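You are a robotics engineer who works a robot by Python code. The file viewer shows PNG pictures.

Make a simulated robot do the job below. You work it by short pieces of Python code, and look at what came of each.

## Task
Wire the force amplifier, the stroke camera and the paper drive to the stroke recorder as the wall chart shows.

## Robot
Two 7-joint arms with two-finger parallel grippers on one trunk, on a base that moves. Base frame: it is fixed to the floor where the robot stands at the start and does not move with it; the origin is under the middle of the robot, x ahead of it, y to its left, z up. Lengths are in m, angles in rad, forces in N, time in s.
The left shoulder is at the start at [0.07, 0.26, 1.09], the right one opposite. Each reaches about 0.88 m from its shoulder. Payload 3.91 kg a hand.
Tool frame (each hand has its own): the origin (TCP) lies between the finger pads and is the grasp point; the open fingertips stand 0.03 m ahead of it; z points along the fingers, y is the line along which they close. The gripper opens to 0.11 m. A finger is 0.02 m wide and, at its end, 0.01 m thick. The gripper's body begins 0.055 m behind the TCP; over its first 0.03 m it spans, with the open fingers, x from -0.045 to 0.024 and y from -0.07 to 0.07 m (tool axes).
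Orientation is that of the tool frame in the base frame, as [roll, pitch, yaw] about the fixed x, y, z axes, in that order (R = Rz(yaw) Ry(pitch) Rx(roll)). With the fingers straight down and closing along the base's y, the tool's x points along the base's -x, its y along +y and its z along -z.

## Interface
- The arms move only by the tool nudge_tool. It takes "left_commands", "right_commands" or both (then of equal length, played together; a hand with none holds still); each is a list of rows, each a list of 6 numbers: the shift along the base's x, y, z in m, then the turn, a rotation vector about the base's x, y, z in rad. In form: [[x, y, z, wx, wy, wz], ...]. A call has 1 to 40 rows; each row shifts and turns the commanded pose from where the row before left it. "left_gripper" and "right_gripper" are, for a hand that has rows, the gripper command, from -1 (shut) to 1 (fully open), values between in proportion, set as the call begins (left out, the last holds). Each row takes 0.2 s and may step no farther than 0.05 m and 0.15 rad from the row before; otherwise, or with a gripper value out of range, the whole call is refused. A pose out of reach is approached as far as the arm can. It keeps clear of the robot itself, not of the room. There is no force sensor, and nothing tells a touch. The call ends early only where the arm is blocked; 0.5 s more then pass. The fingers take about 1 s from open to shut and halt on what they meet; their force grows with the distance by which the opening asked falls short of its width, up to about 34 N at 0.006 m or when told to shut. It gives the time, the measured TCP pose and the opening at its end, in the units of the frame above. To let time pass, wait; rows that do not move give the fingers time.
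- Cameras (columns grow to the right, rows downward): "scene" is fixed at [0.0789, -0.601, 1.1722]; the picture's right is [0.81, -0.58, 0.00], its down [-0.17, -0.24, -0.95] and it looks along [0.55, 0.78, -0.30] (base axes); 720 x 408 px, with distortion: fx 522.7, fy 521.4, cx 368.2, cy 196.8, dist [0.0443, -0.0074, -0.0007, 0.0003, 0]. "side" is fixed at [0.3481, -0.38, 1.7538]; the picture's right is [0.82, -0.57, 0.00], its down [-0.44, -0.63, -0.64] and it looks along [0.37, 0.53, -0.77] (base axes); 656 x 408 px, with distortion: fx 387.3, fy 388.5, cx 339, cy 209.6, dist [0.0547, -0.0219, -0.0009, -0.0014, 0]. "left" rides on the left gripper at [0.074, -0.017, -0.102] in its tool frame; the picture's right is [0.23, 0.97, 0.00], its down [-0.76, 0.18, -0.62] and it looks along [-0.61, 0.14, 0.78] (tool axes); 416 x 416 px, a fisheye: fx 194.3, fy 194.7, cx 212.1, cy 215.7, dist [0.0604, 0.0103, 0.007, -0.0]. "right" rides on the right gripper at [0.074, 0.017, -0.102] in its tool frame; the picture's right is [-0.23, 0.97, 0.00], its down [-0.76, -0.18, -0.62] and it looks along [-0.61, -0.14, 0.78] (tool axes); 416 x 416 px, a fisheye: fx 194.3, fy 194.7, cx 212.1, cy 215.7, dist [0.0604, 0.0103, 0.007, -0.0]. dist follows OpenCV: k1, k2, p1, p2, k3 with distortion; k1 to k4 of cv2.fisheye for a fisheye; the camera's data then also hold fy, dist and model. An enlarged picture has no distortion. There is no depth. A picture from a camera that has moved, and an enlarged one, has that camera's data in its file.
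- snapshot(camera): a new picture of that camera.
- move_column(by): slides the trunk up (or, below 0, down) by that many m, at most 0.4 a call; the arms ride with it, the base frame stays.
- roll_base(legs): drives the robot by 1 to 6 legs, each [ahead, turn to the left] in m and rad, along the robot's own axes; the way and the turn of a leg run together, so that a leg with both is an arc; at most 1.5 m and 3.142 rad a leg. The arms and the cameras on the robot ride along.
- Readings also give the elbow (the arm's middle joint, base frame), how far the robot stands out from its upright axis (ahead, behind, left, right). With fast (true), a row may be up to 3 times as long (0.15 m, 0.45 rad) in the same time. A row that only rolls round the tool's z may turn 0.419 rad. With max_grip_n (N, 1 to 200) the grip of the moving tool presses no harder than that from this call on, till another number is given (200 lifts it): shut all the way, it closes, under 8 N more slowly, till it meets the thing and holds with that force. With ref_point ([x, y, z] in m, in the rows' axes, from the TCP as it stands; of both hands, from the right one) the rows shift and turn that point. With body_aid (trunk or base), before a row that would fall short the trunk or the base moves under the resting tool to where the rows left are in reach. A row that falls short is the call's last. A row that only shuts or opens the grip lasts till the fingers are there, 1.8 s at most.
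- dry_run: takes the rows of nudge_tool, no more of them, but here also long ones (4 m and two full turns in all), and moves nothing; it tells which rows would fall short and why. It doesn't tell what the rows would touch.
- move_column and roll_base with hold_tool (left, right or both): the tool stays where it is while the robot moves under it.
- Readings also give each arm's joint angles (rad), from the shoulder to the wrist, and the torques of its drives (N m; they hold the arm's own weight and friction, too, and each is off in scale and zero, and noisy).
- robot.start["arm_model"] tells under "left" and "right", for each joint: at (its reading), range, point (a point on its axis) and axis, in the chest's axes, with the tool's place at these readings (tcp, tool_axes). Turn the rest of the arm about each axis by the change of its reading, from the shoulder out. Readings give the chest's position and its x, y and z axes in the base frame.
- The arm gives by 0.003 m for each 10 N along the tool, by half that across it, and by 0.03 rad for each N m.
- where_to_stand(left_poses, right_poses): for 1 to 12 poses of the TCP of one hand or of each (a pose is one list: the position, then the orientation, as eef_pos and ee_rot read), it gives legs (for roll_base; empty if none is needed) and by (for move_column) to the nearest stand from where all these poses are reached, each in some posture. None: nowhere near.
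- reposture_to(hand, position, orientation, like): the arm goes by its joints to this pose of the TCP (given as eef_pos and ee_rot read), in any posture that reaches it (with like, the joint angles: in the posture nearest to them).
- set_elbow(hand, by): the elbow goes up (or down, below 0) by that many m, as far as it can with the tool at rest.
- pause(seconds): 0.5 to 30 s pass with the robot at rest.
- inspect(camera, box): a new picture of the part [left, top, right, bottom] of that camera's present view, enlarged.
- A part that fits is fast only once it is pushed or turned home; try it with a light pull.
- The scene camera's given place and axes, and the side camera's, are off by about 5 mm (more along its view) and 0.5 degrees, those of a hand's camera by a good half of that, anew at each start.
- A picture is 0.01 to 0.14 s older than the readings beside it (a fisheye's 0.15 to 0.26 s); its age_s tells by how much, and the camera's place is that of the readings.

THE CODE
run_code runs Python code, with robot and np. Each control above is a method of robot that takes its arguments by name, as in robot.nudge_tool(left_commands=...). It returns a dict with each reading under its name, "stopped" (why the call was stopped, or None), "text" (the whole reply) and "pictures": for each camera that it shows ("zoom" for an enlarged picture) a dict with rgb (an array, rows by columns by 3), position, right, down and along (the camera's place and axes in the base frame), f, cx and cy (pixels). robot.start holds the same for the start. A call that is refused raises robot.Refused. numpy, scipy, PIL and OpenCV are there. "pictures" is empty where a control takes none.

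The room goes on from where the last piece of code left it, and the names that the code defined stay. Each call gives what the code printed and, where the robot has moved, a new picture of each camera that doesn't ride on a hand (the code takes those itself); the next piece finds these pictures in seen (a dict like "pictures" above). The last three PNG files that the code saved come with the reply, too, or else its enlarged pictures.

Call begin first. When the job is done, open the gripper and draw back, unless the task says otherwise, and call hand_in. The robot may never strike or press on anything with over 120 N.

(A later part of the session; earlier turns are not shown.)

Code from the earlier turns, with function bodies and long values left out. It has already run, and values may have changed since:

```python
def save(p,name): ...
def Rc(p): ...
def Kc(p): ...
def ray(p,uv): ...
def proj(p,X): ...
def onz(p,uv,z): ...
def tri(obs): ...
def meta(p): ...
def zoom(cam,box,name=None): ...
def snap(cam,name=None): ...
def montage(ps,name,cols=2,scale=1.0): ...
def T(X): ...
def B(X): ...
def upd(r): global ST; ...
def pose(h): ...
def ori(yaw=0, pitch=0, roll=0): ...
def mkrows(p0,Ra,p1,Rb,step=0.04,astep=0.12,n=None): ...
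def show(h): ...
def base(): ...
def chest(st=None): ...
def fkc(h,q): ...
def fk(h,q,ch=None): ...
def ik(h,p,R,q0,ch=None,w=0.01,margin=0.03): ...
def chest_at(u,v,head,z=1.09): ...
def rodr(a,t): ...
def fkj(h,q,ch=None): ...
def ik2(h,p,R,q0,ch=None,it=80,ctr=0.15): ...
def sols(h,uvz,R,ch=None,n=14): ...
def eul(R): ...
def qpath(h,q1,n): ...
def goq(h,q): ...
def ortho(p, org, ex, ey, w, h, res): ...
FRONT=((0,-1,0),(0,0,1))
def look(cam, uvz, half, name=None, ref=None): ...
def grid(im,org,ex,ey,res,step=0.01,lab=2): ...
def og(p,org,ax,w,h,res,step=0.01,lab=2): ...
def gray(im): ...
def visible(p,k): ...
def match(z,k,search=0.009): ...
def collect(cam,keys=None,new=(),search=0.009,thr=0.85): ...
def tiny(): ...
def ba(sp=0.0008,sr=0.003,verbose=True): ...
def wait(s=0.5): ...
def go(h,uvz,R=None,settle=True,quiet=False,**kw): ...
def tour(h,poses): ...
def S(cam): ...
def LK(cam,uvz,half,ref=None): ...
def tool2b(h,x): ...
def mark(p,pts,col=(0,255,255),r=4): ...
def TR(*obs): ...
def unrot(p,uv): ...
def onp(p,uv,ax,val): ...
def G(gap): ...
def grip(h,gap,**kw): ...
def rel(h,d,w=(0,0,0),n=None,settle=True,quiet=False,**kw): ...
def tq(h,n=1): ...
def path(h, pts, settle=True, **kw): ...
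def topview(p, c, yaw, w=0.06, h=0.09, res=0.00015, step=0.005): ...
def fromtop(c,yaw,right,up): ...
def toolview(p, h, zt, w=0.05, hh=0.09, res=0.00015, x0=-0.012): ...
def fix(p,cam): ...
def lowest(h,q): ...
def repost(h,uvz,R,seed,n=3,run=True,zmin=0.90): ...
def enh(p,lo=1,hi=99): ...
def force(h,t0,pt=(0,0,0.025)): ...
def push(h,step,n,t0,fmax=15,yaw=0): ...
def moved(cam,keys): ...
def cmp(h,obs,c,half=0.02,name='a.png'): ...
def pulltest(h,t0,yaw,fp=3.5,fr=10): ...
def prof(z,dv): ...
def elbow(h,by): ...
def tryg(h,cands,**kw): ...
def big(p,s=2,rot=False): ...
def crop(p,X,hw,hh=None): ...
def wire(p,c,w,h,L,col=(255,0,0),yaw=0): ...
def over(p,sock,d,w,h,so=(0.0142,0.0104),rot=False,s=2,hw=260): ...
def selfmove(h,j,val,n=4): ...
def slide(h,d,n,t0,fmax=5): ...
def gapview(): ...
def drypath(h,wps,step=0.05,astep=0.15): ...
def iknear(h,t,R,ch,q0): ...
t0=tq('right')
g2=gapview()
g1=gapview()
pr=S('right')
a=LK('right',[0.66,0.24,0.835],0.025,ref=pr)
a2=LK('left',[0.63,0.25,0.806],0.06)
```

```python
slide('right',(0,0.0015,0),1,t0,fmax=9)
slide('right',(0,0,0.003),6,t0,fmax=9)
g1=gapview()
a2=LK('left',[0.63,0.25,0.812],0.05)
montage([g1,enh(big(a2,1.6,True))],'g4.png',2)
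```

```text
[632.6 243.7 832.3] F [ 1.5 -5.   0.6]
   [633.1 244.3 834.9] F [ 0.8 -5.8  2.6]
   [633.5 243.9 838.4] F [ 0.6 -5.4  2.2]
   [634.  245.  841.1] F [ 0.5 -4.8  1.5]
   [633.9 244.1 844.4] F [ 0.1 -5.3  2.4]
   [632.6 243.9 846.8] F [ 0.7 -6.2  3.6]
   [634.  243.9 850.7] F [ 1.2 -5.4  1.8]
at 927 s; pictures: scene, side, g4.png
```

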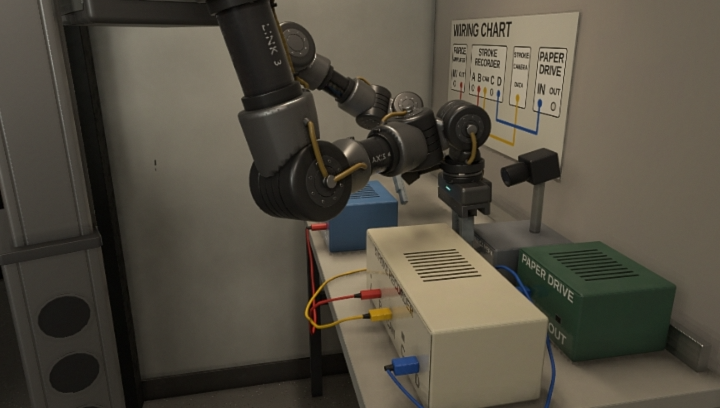

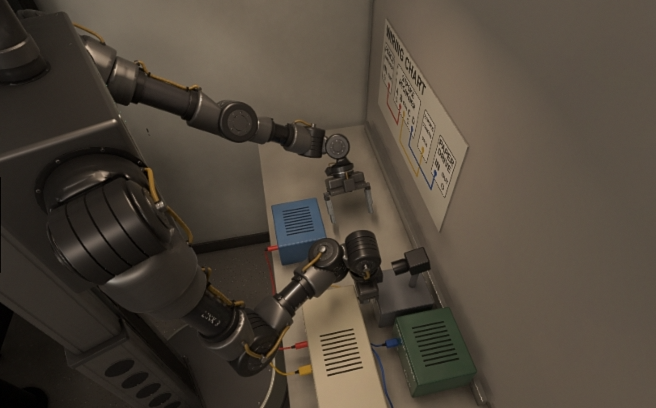

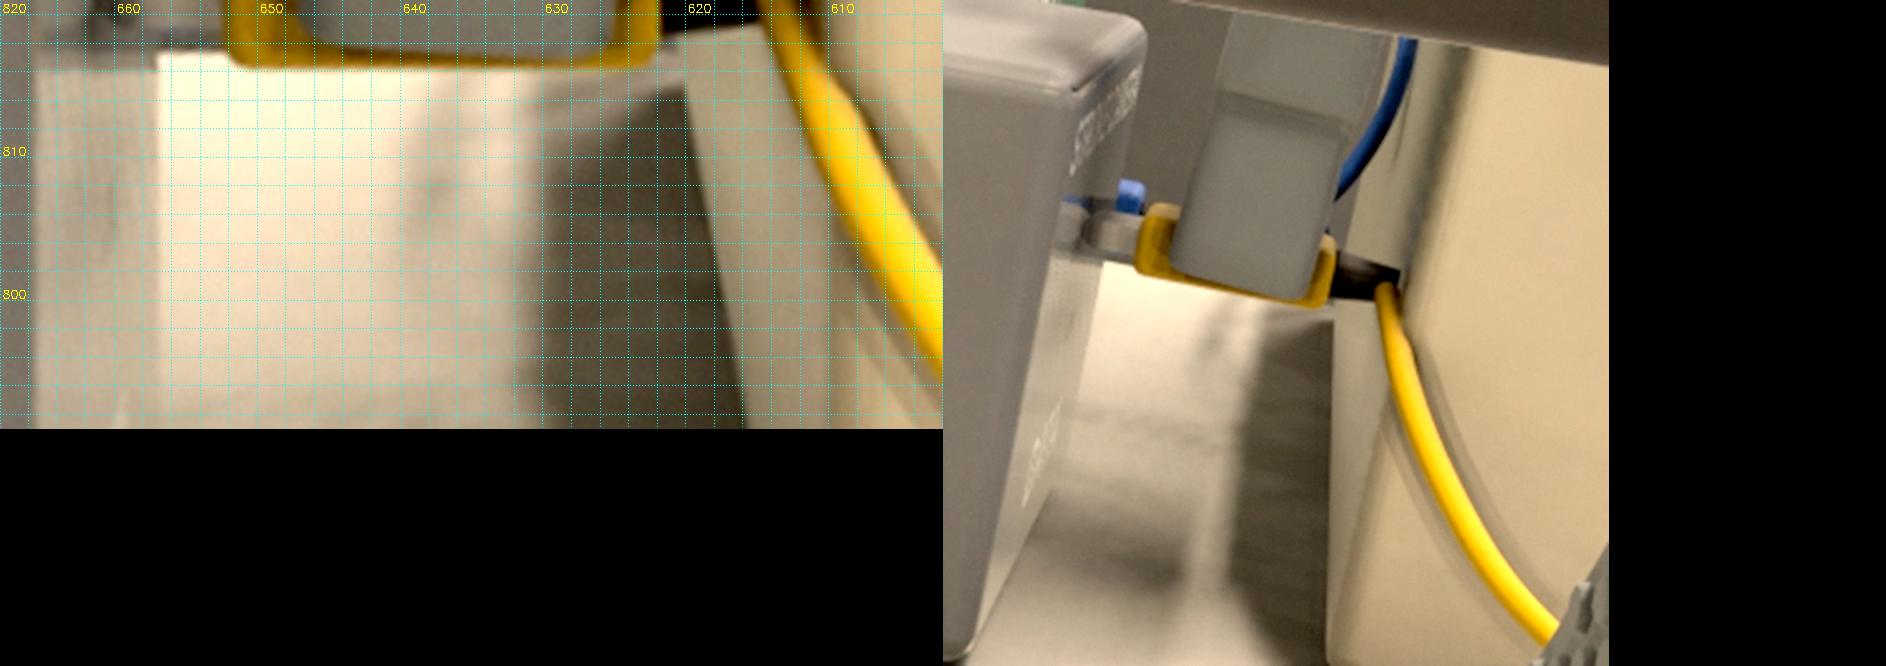

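```python
slide('right',(0.0006,0,0.002),1,t0,fmax=9)
slide('right',(0,0,0.003),3,t0,fmax=9)
a2=LK('left',[0.625,0.25,0.825],0.035)
pr=S('right')
montage([enh(big(a2,1.6,True)),enh(big(pr,1.6,True))],'g5.png',2)
```

```text
[634.4 244.6 851.9] F [ 1.2 -5.8  3.1]
   [633.4 243.5 855.1] F [ 1.4 -5.9  2.3]
   [633.8 244.3 857. ] F [ 1.3 -6.9  3.5]
   [633.7 244.1 861.1] F [ 1.8 -6.4  2.7]
at 932 s; pictures: scene, side, g5.png
```

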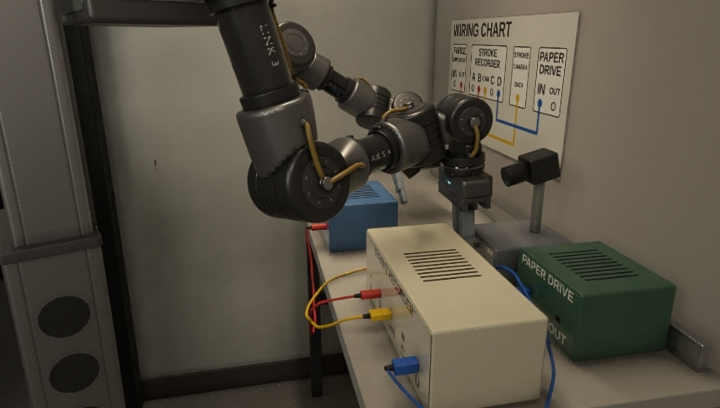

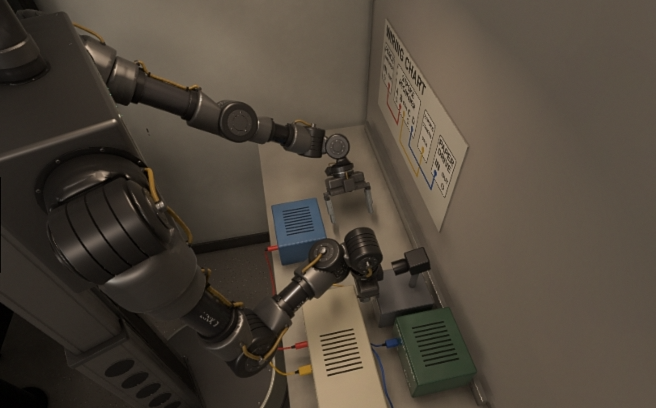

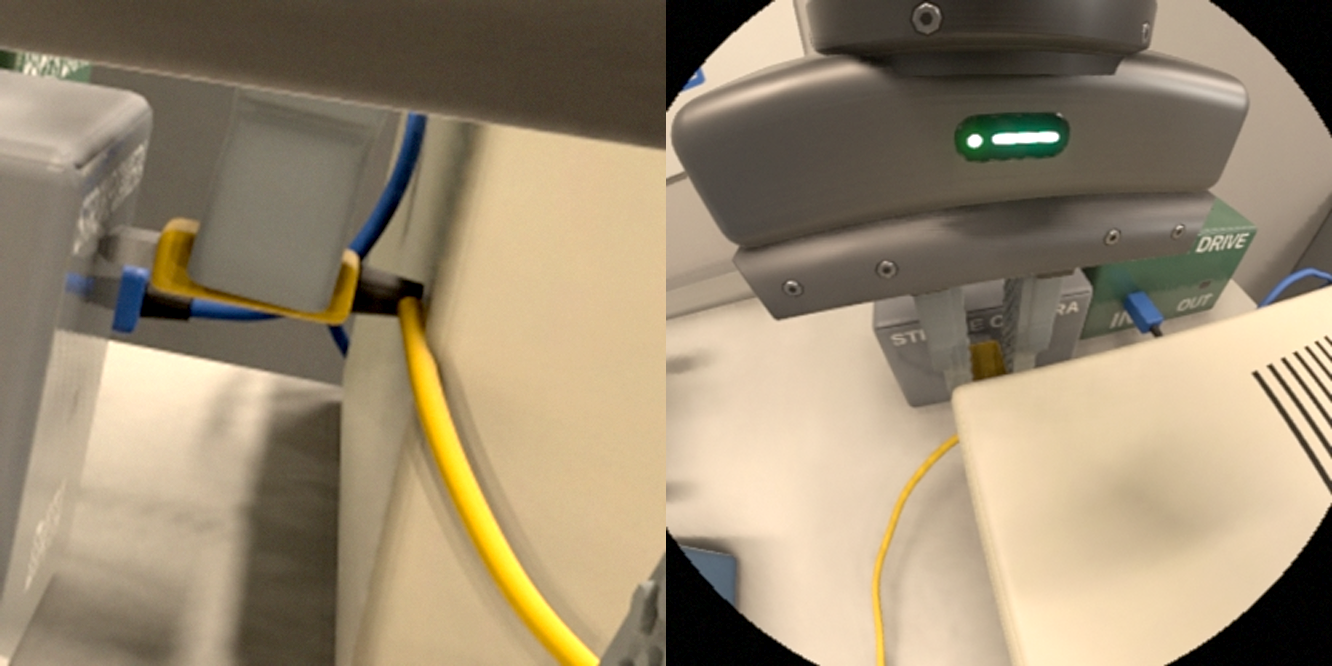

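```python
slide('right',(0.0003,-0.001,0.002),2,t0,fmax=11)
slide('right',(0,0,0.002),2,t0,fmax=11)
a2=LK('left',[0.625,0.25,0.83],0.035)
pr=S('right')
montage([enh(big(a2,1.6,True)),enh(big(pr,1.6,True))],'g6.png',2)
```

```text
[634.6 244.6 862.5] F [ 1.6 -6.1  4. ]
   [634.2 241.8 865.2] F [ 1.7 -7.7  2.3]
   [634.  243.5 866.1] F [ 3.9 -7.   2.9]
   [633.8 243.3 868.5] F [ 3.6 -7.4  3.3]
at 937 s; pictures: scene, side, g6.png
```

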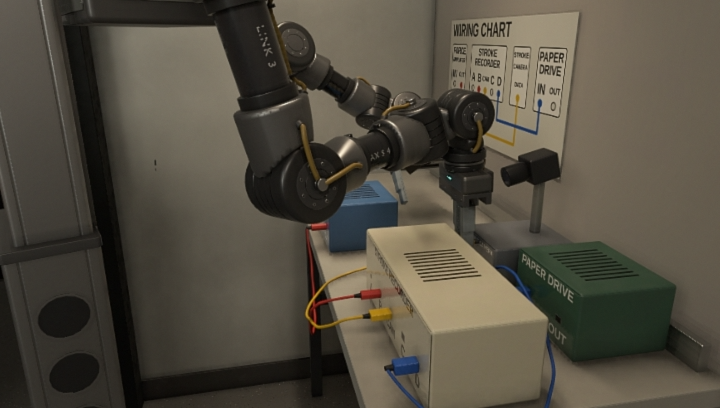

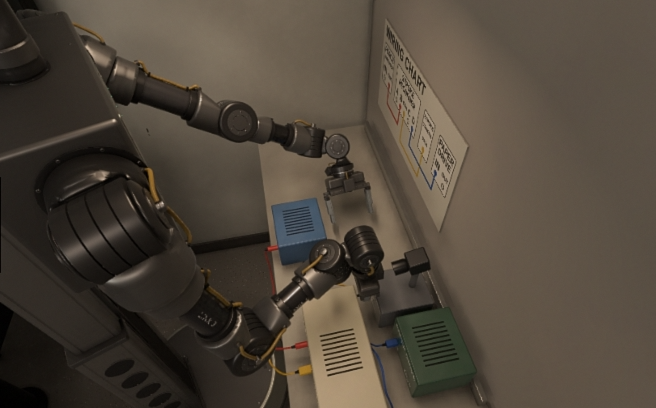

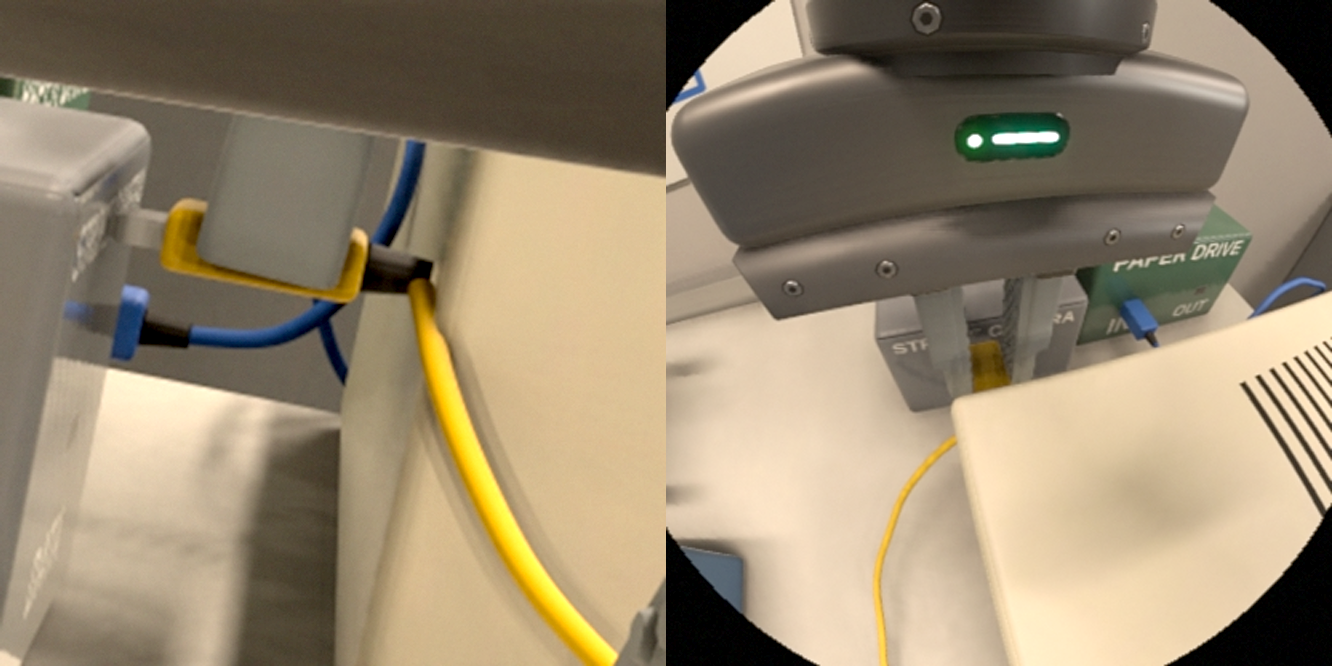

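```python
slide('right',(-0.0005,0.001,0.002),1,t0,fmax=11)
slide('right',(0,0,0.003),5,t0,fmax=11)
a2=LK('left',[0.635,0.245,0.85],0.05)
b=LK('scene',[0.68,0.238,0.94],0.07)
pr=S('right')
montage([enh(big(a2,1.6,True)),enh(big(pr,1.6,True)),enh(b)],'g7.png',2)
show('right')
```

```text
[634.5 243.5 871.2] F [ 1.8 -7.2  2.5]
   [632.8 243.5 873.8] F [ 2.  -6.4  2.9]
   [634.5 244.  876.3] F [ 1.8 -6.7  1.5]
   [633.3 243.4 880. ] F [ 1.8 -6.2  2.4]
   [633.7 244.3 883.1] F [ 0.4 -6.2  2.2]
   [633.5 242.4 887.5] F [ 0.5 -6.7  2.1]
right uvz [0.6335 0.2424 0.8875] zyx [0.0698 0.3197 3.9535] gap 0.0167 q [0.122, 0.089, -0.082, 1.813, 0.244, -1.873, 0.208] elbow [0.3443 0.1272 0.9958] t 945.3
at 945 s; pictures: scene, side, g7.png
```

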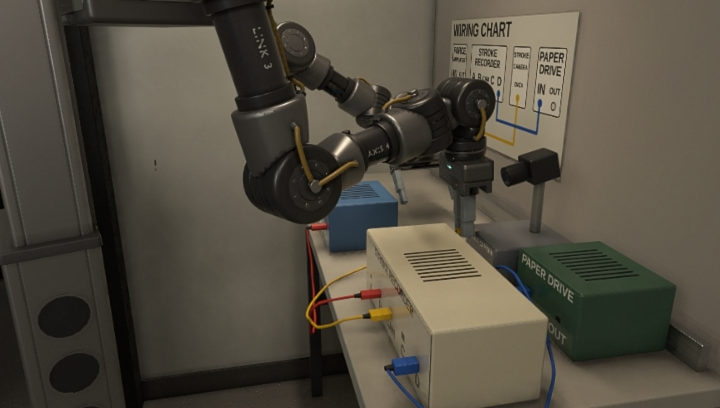

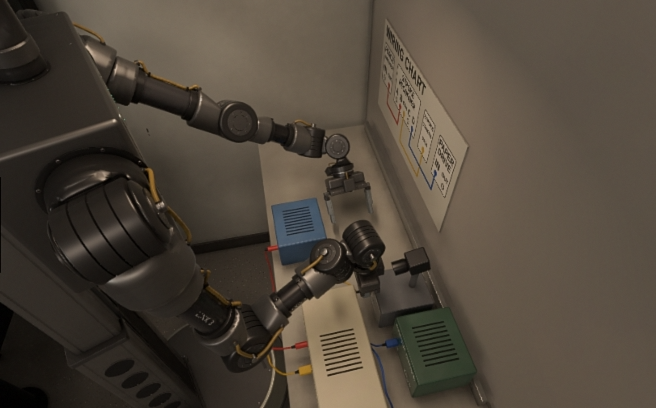

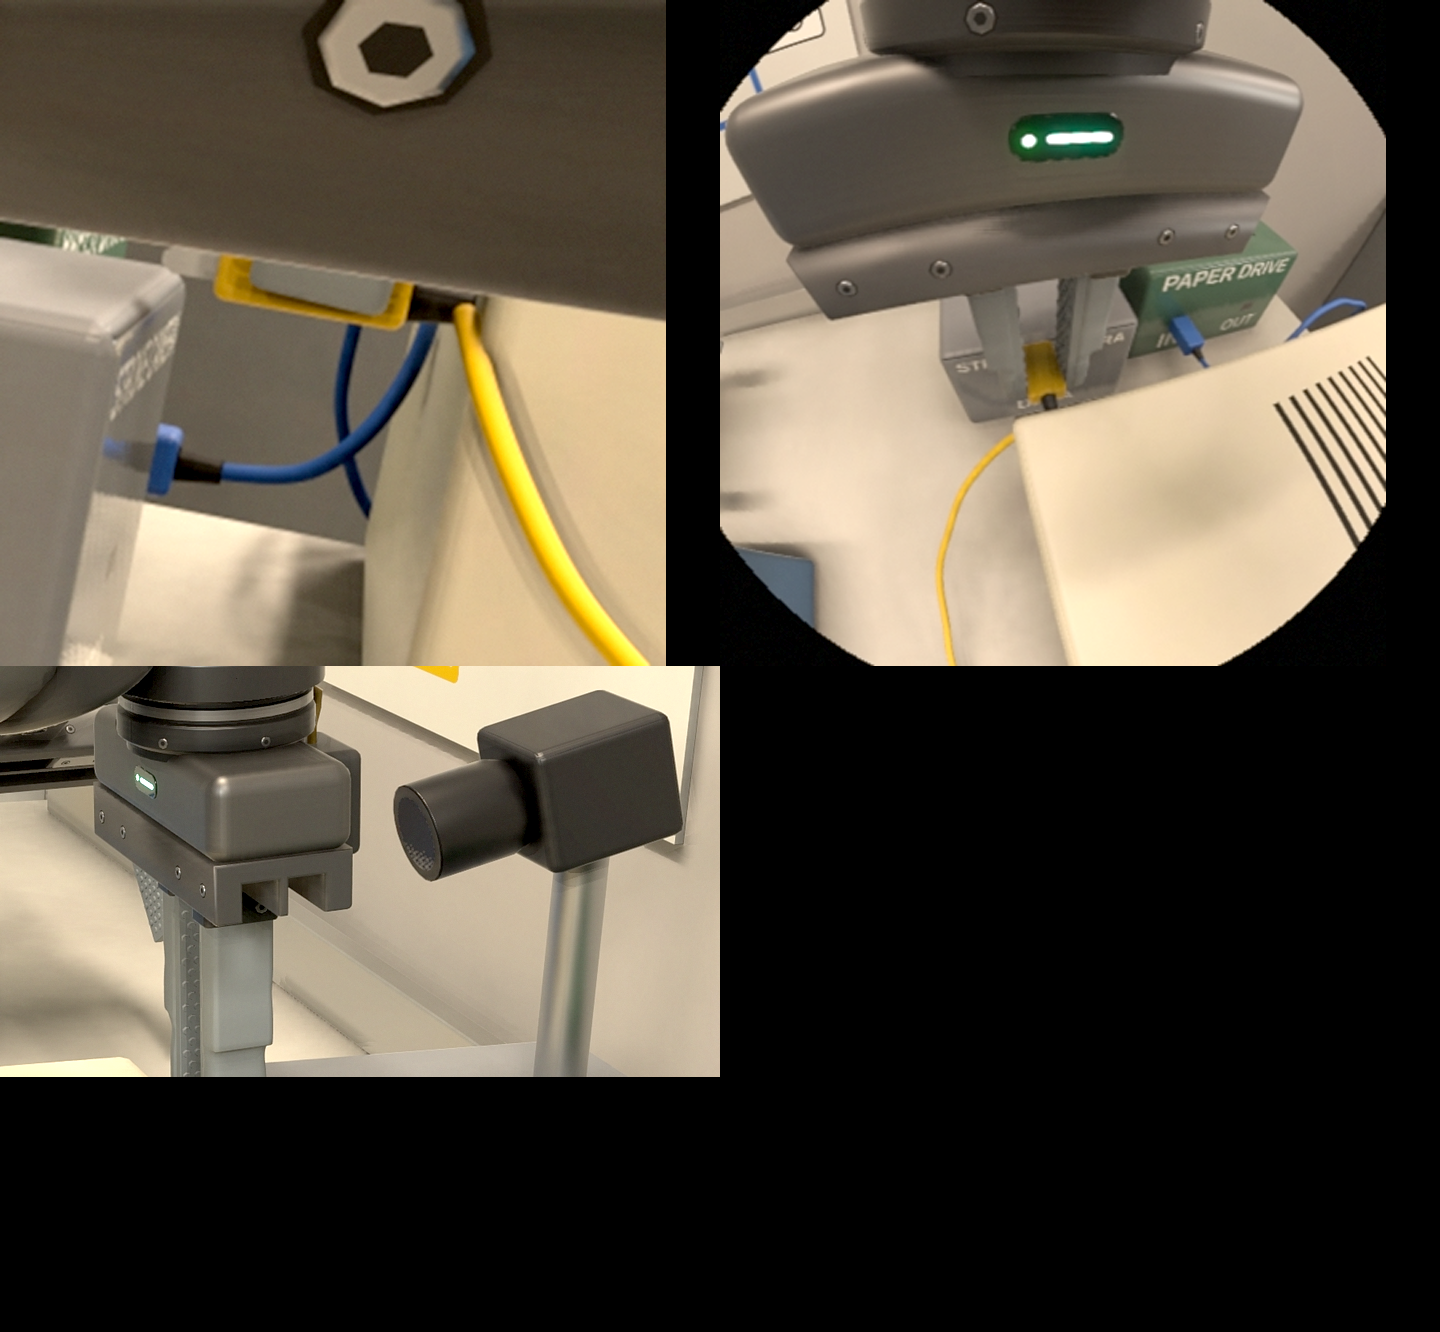

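```python
rel('right',(0,0,0),(0,-3,0),n=3); print(force('right',t0).round(1))
for i in range(4):
    rel('right',(0.0013,0,0),n=2,quiet=True); F=force('right',t0); print((T(pose('right')[0])*1000).round(1),F.round(1))
    if abs(F[1])<3.5 or np.linalg.norm(F)>11: break
a2=LK('left',[0.625,0.25,0.85],0.04)
b=LK('scene',[0.68,0.238,0.94],0.07)
pr=S('right')
montage([enh(big(a2,1.6,True)),enh(big(pr,1.6,True)),enh(big(b,0.9))],'g8.png',3)
```

```text
right uvz [0.6337 0.242  0.8877] zyx [-0.1392  0.3754  6.4173] gap 0.0167 q [0.101, 0.101, -0.099, 1.838, 0.246, -1.833, 0.232] elbow [0.3392 0.1179 0.9925] t 946.9
[ 0.9 -6.1  3.3]
[634.3 243.4 886.6] [ 1.3 -6.6  2.7]
[637.9 244.  885.8] [ 2.2 -6.6  0.5]
[637.1 243.4 884.7] [ 2.1 -6.3  2.5]
[640.4 241.9 887.4] [ 0.7 -1.  -0. ]
at 952 s; pictures: scene, side, g8.png
```

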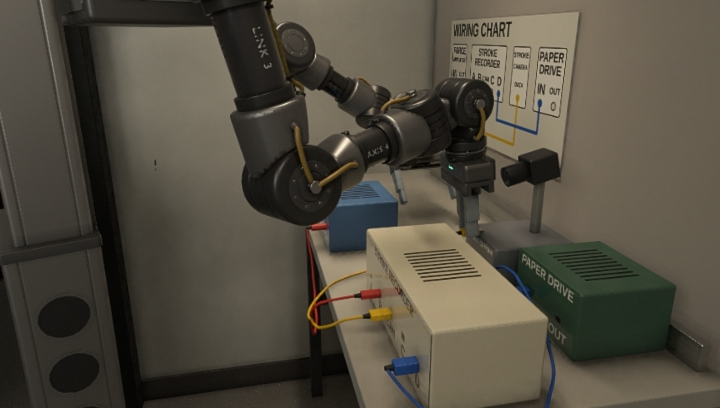

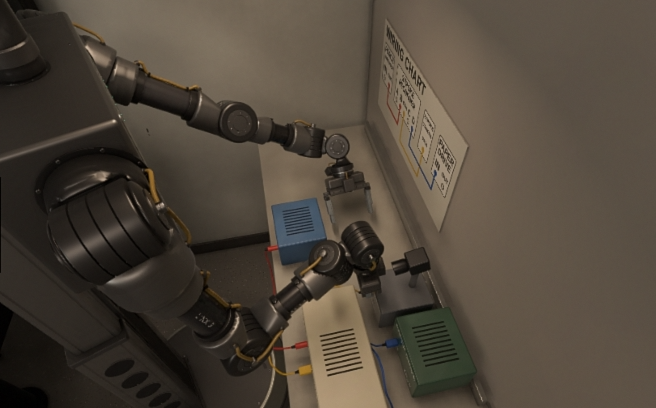

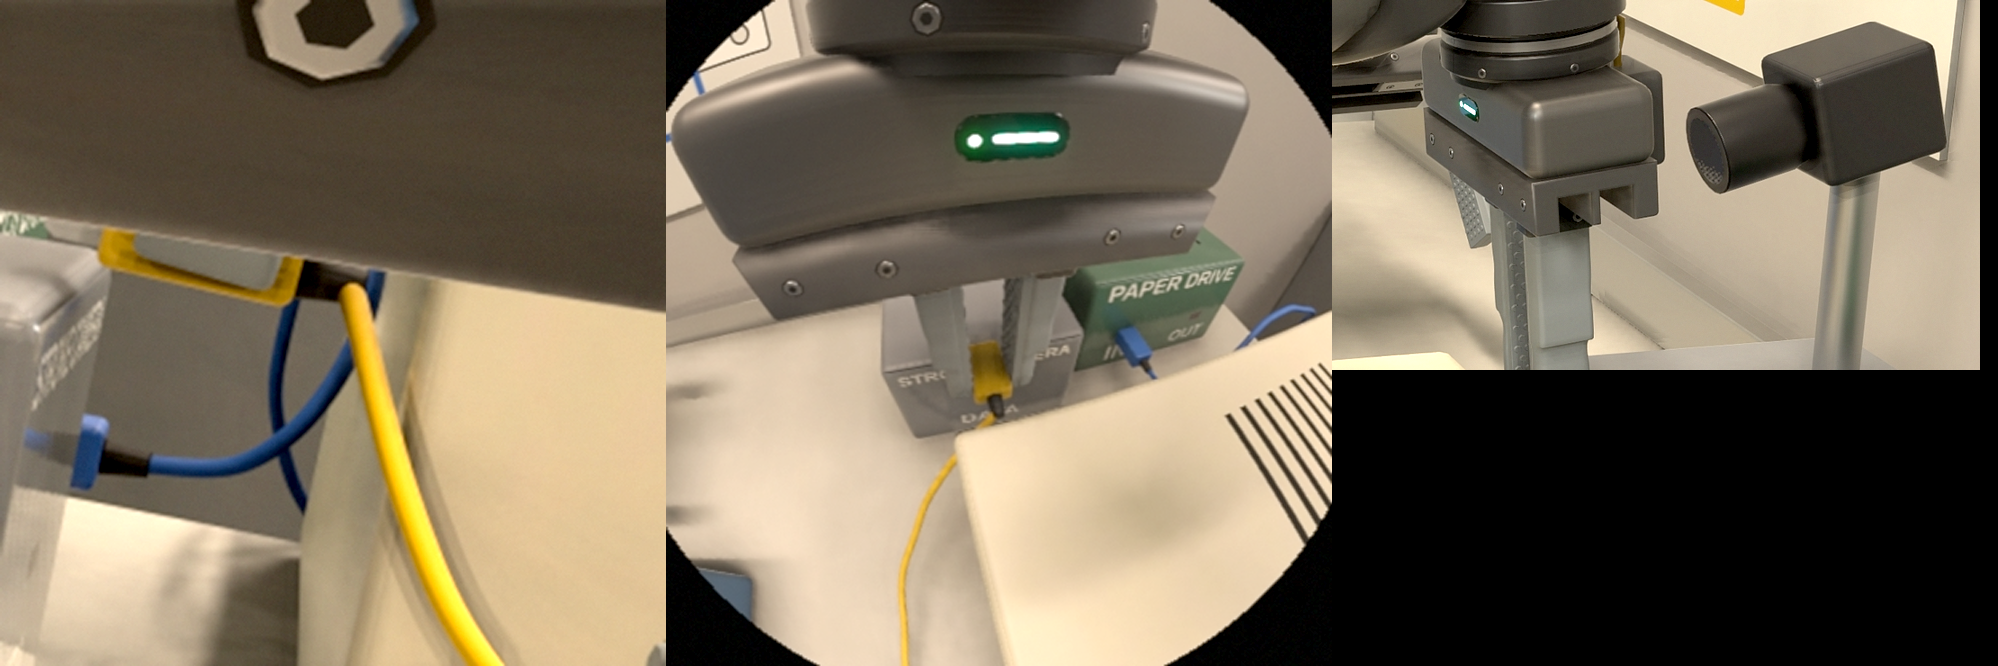

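```python
slide('right',(0,-0.003,0),2,t0,fmax=6)
go('right',(0.6325,0.236,0.886),ori(0,4),step=0.003,astep=0.02); print(force('right',t0).round(1))
slide('right',(0,0,-0.003),4,t0,fmax=5)
a2=LK('left',[0.635,0.24,0.84],0.04)
pr=S('right')
montage([enh(big(a2,1.6,True)),enh(big(pr,1.6,True))],'g9.png',3)
```

```text
[639.7 237.1 886.4] F [-0.  -2.1  0.5]
   [639.6 234.5 887.7] F [-0.1 -1.3 -0.4]
right uvz [0.6329 0.2376 0.8857] zyx [-0.192  -0.1482  4.068 ] gap 0.0167 q [0.112, 0.096, -0.075, 1.82, 0.244, -1.869, 0.206] elbow [0.3442 0.12   0.9927] t 956.2
[-0.1 -1.9  0.6]
   [632.5 235.8 882.3] F [-1.7 -1.3  0.3]
   [633.7 237.7 879. ] F [-0.2 -0.9  0.5]
   [633.2 236.2 875.4] F [-1.5 -1.4 -0. ]
   [631.3 236.6 873.1] F [-0.  -1.4 -0.4]
at 961 s; pictures: scene, side, g9.png
```

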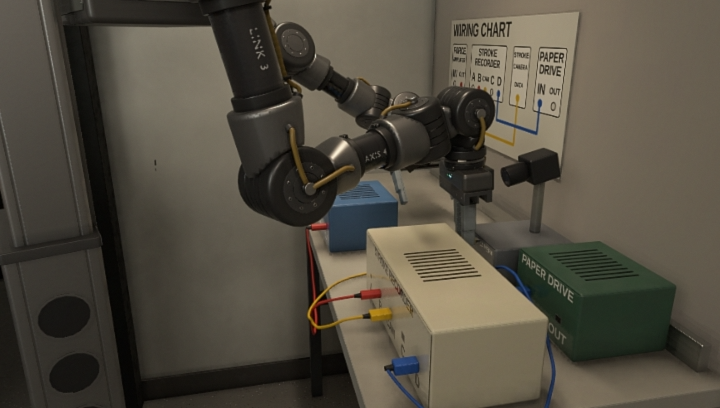

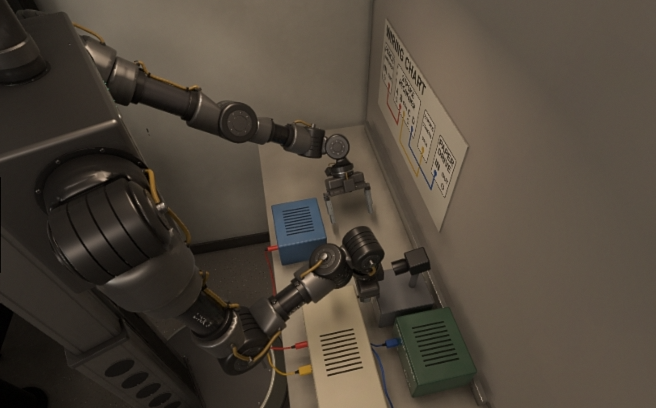

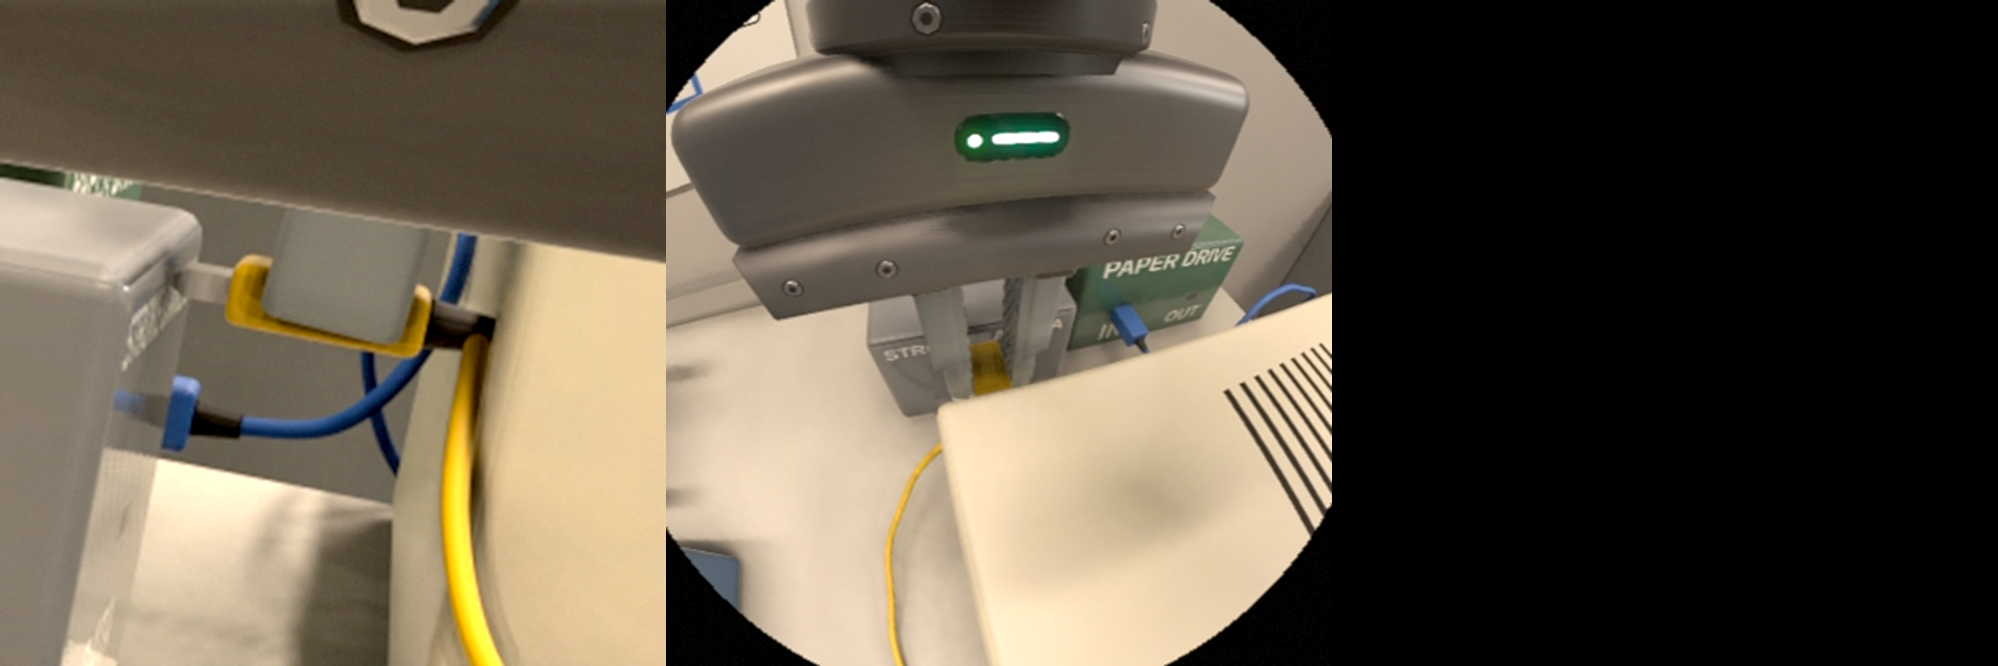

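```python
a=LK('right',[0.66,0.238,0.843],0.025); i0=og(enh(a),[0.66,0.2377,0.838],FRONT,0.05,0.03,0.00007,0.002,5); print('TCP by cam',T(a['tool'][0]))
slide('right',(0,0,-0.005),7,t0,fmax=5)
go('right',(0.6328,0.2372,0.8328),ori(0,4),step=0.003,astep=0.02); print(force('right',t0).round(1))
g1=gapview()
pr=S('right'); a=LK('right',[0.66,0.24,0.835],0.025,ref=pr); print('TCP by cam',T(a['tool'][0]))
a2=LK('left',[0.65,0.24,0.806],0.025)
montage([i0,og(enh(a),[0.66,0.2377,0.835],FRONT,0.05,0.03,0.00007,0.002,5),g1,enh(big(a2,1.6,True))],'g10.png',2)
```

```text
TCP by cam [0.6325 0.2369 0.873 ]
   [632.7 237.5 869.1] F [-1.4 -1.8  0.6]
   [634.  236.2 863.6] F [ 0.1 -1.2 -0.9]
   [633.1 236.9 859. ] F [-1.2 -1.2 -0.4]
   [633.1 237.6 853.9] F [-0.7 -0.6  1.2]
   [633.  236.3 848.5] F [ 0.1 -1.  -0.3]
   [631.5 236.9 841.4] F [-0.1 -0.6  0.3]
   [632.3 236.1 837.9] F [-2.8 -1.5  0.4]
right uvz [0.6331 0.2368 0.835 ] zyx [ 0.2703 -0.091   4.1826] gap 0.0167 q [0.087, 0.058, -0.042, 1.679, 0.239, -1.702, 0.164] elbow [0.33   0.1304 0.9937] t 972.4
[-0.1 -1.5  0.7]
TCP by cam [0.6327 0.2368 0.8344]
at 972 s; pictures: scene, side, g10.png
```

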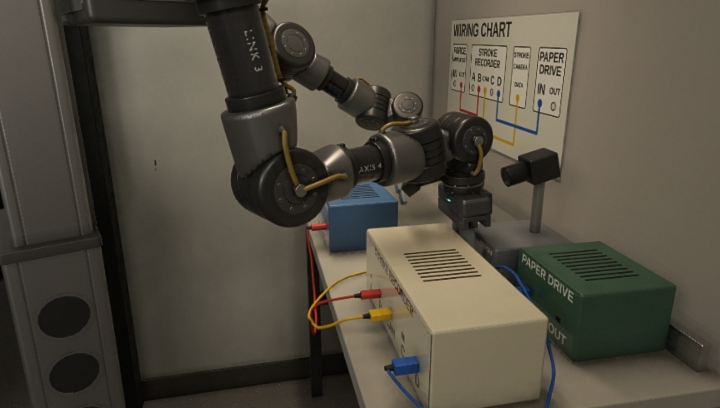

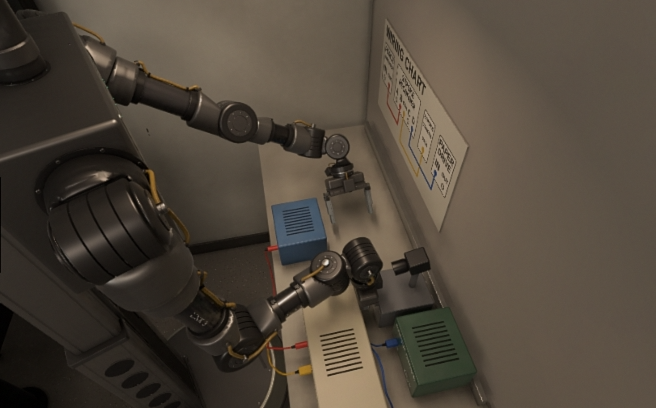

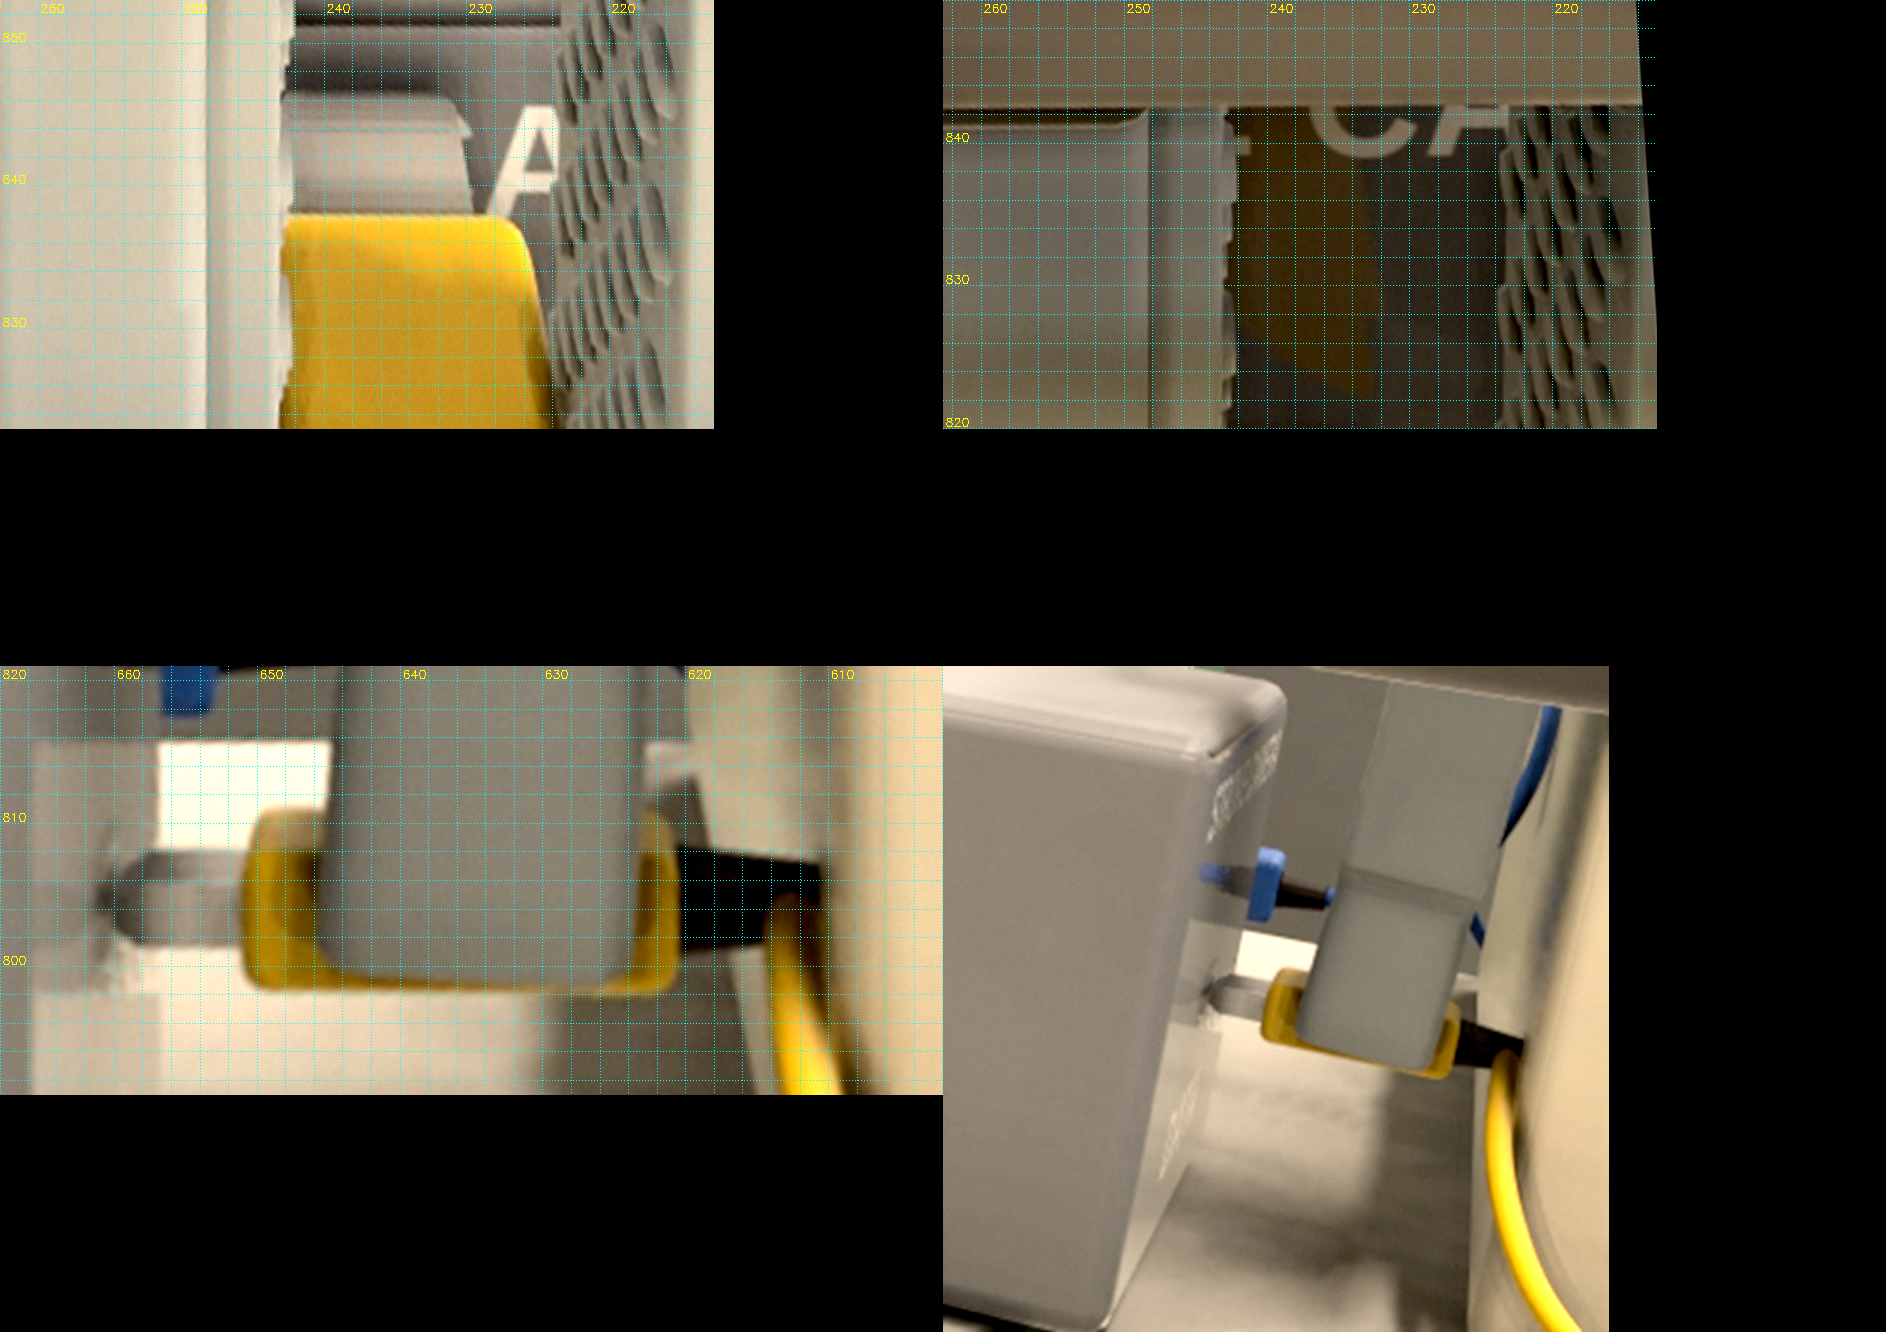

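```python
rel('right',(0,0.0009,-0.0003),n=1)
t1=tq('right')
push('right',0.0015,5,t1,fmax=6)
g1=gapview(); a2=LK('left',[0.65,0.24,0.806],0.025)
montage([g1,enh(big(a2,1.6,True))],'g11.png',2)
```

```text
right uvz [0.633  0.2387 0.8347] zyx [ 0.2703 -0.091   4.1826] gap 0.0167 q [0.089, 0.056, -0.044, 1.676, 0.241, -1.7, 0.166] elbow [0.333  0.1304 0.9943] t 973.4
   [634.2 237.9 833.3] F [ 2.4  0.1 -0.1]
   [634.5 237.8 833.2] F [ 4.1  1.6 -1.1]
   [637.9 238.7 832.5] F [ 5.6  1.9 -0.8]
   [637.1 237.5 832.6] F [8.1 2.3 1.1]
at 978 s; pictures: scene, side, g11.png
```

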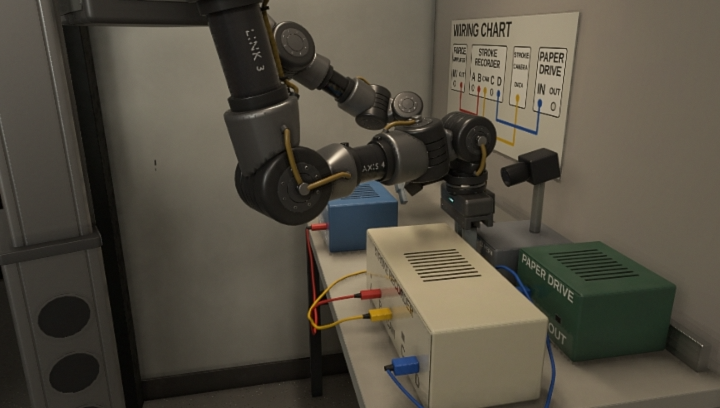

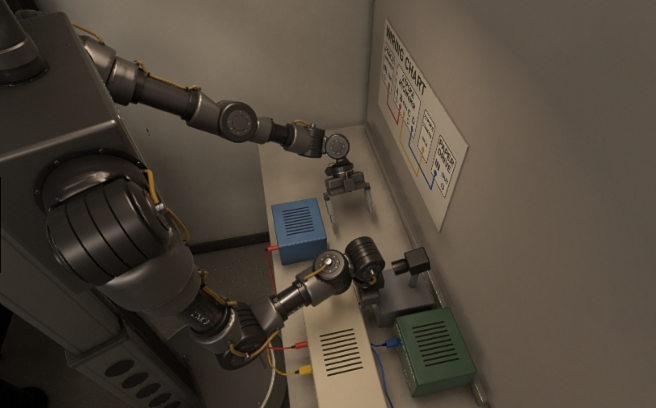

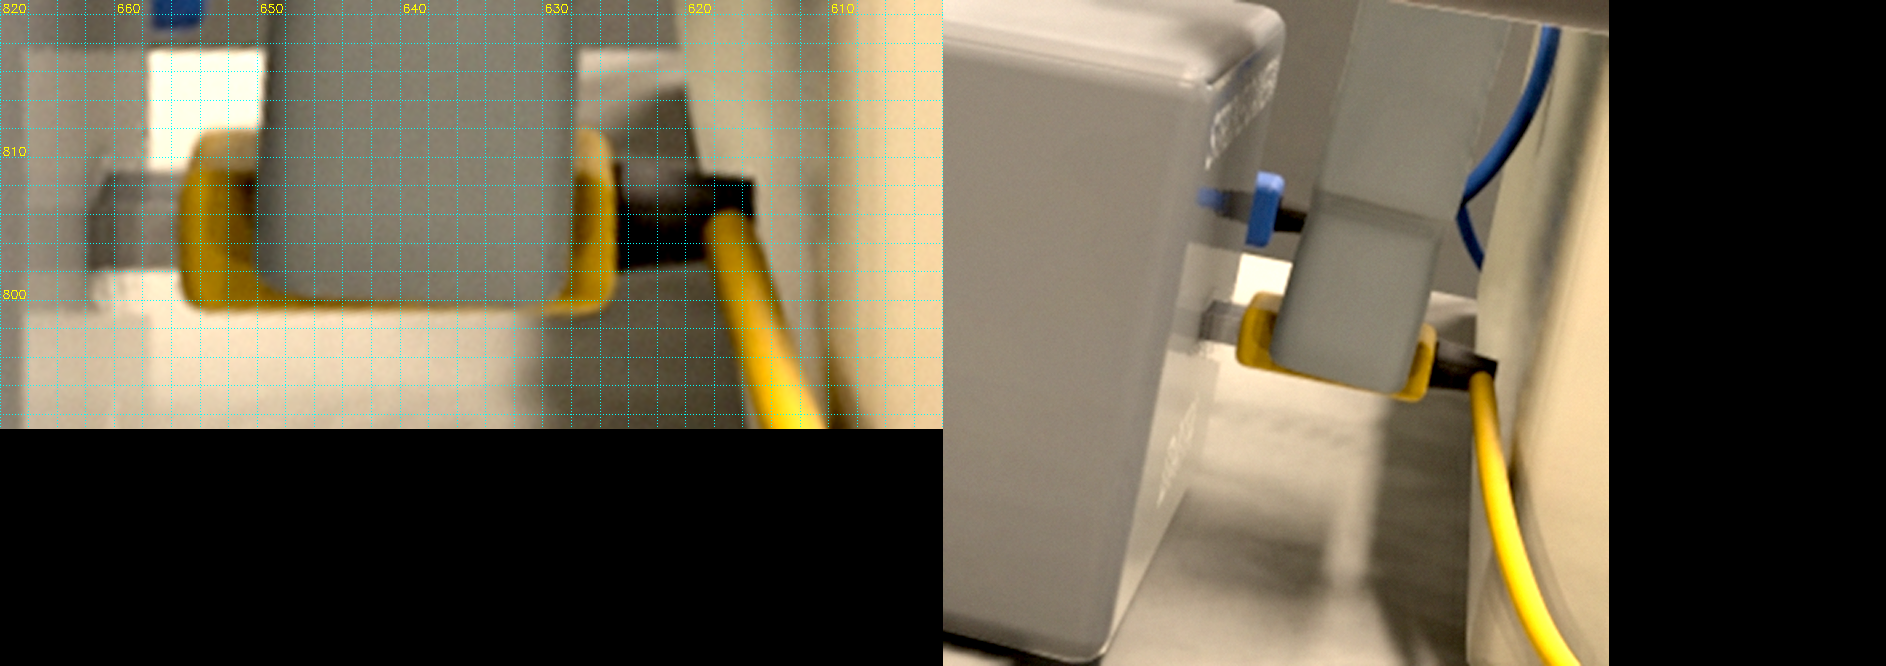

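```python
push('right',0.0015,8,t1,fmax=16)
g1=gapview(); a2=LK('left',[0.65,0.24,0.806],0.025)
montage([g1,enh(big(a2,1.6,True))],'g12.png',2)
```

```text
[637.5 237.5 832.6] F [ 8.6  4.  -2.2]
   [638.5 238.  833.3] F [10.2  3.3 -2.6]
   [640.  237.4 833. ] F [12.6  2.8 -3.4]
   [642.  238.8 832.2] F [ 9.7  2.3 -0.9]
   [642.3 237.  831.7] F [10.1  2.5 -1.7]
   [642.2 238.2 832.5] F [13.3  3.2 -2.6]
   [642.2 238.2 832.5] F [15.6  2.3 -2. ]
   [642.4 238.2 832.6] F [21.2  4.4 -4. ]
at 988 s; pictures: scene, side, g12.png
```

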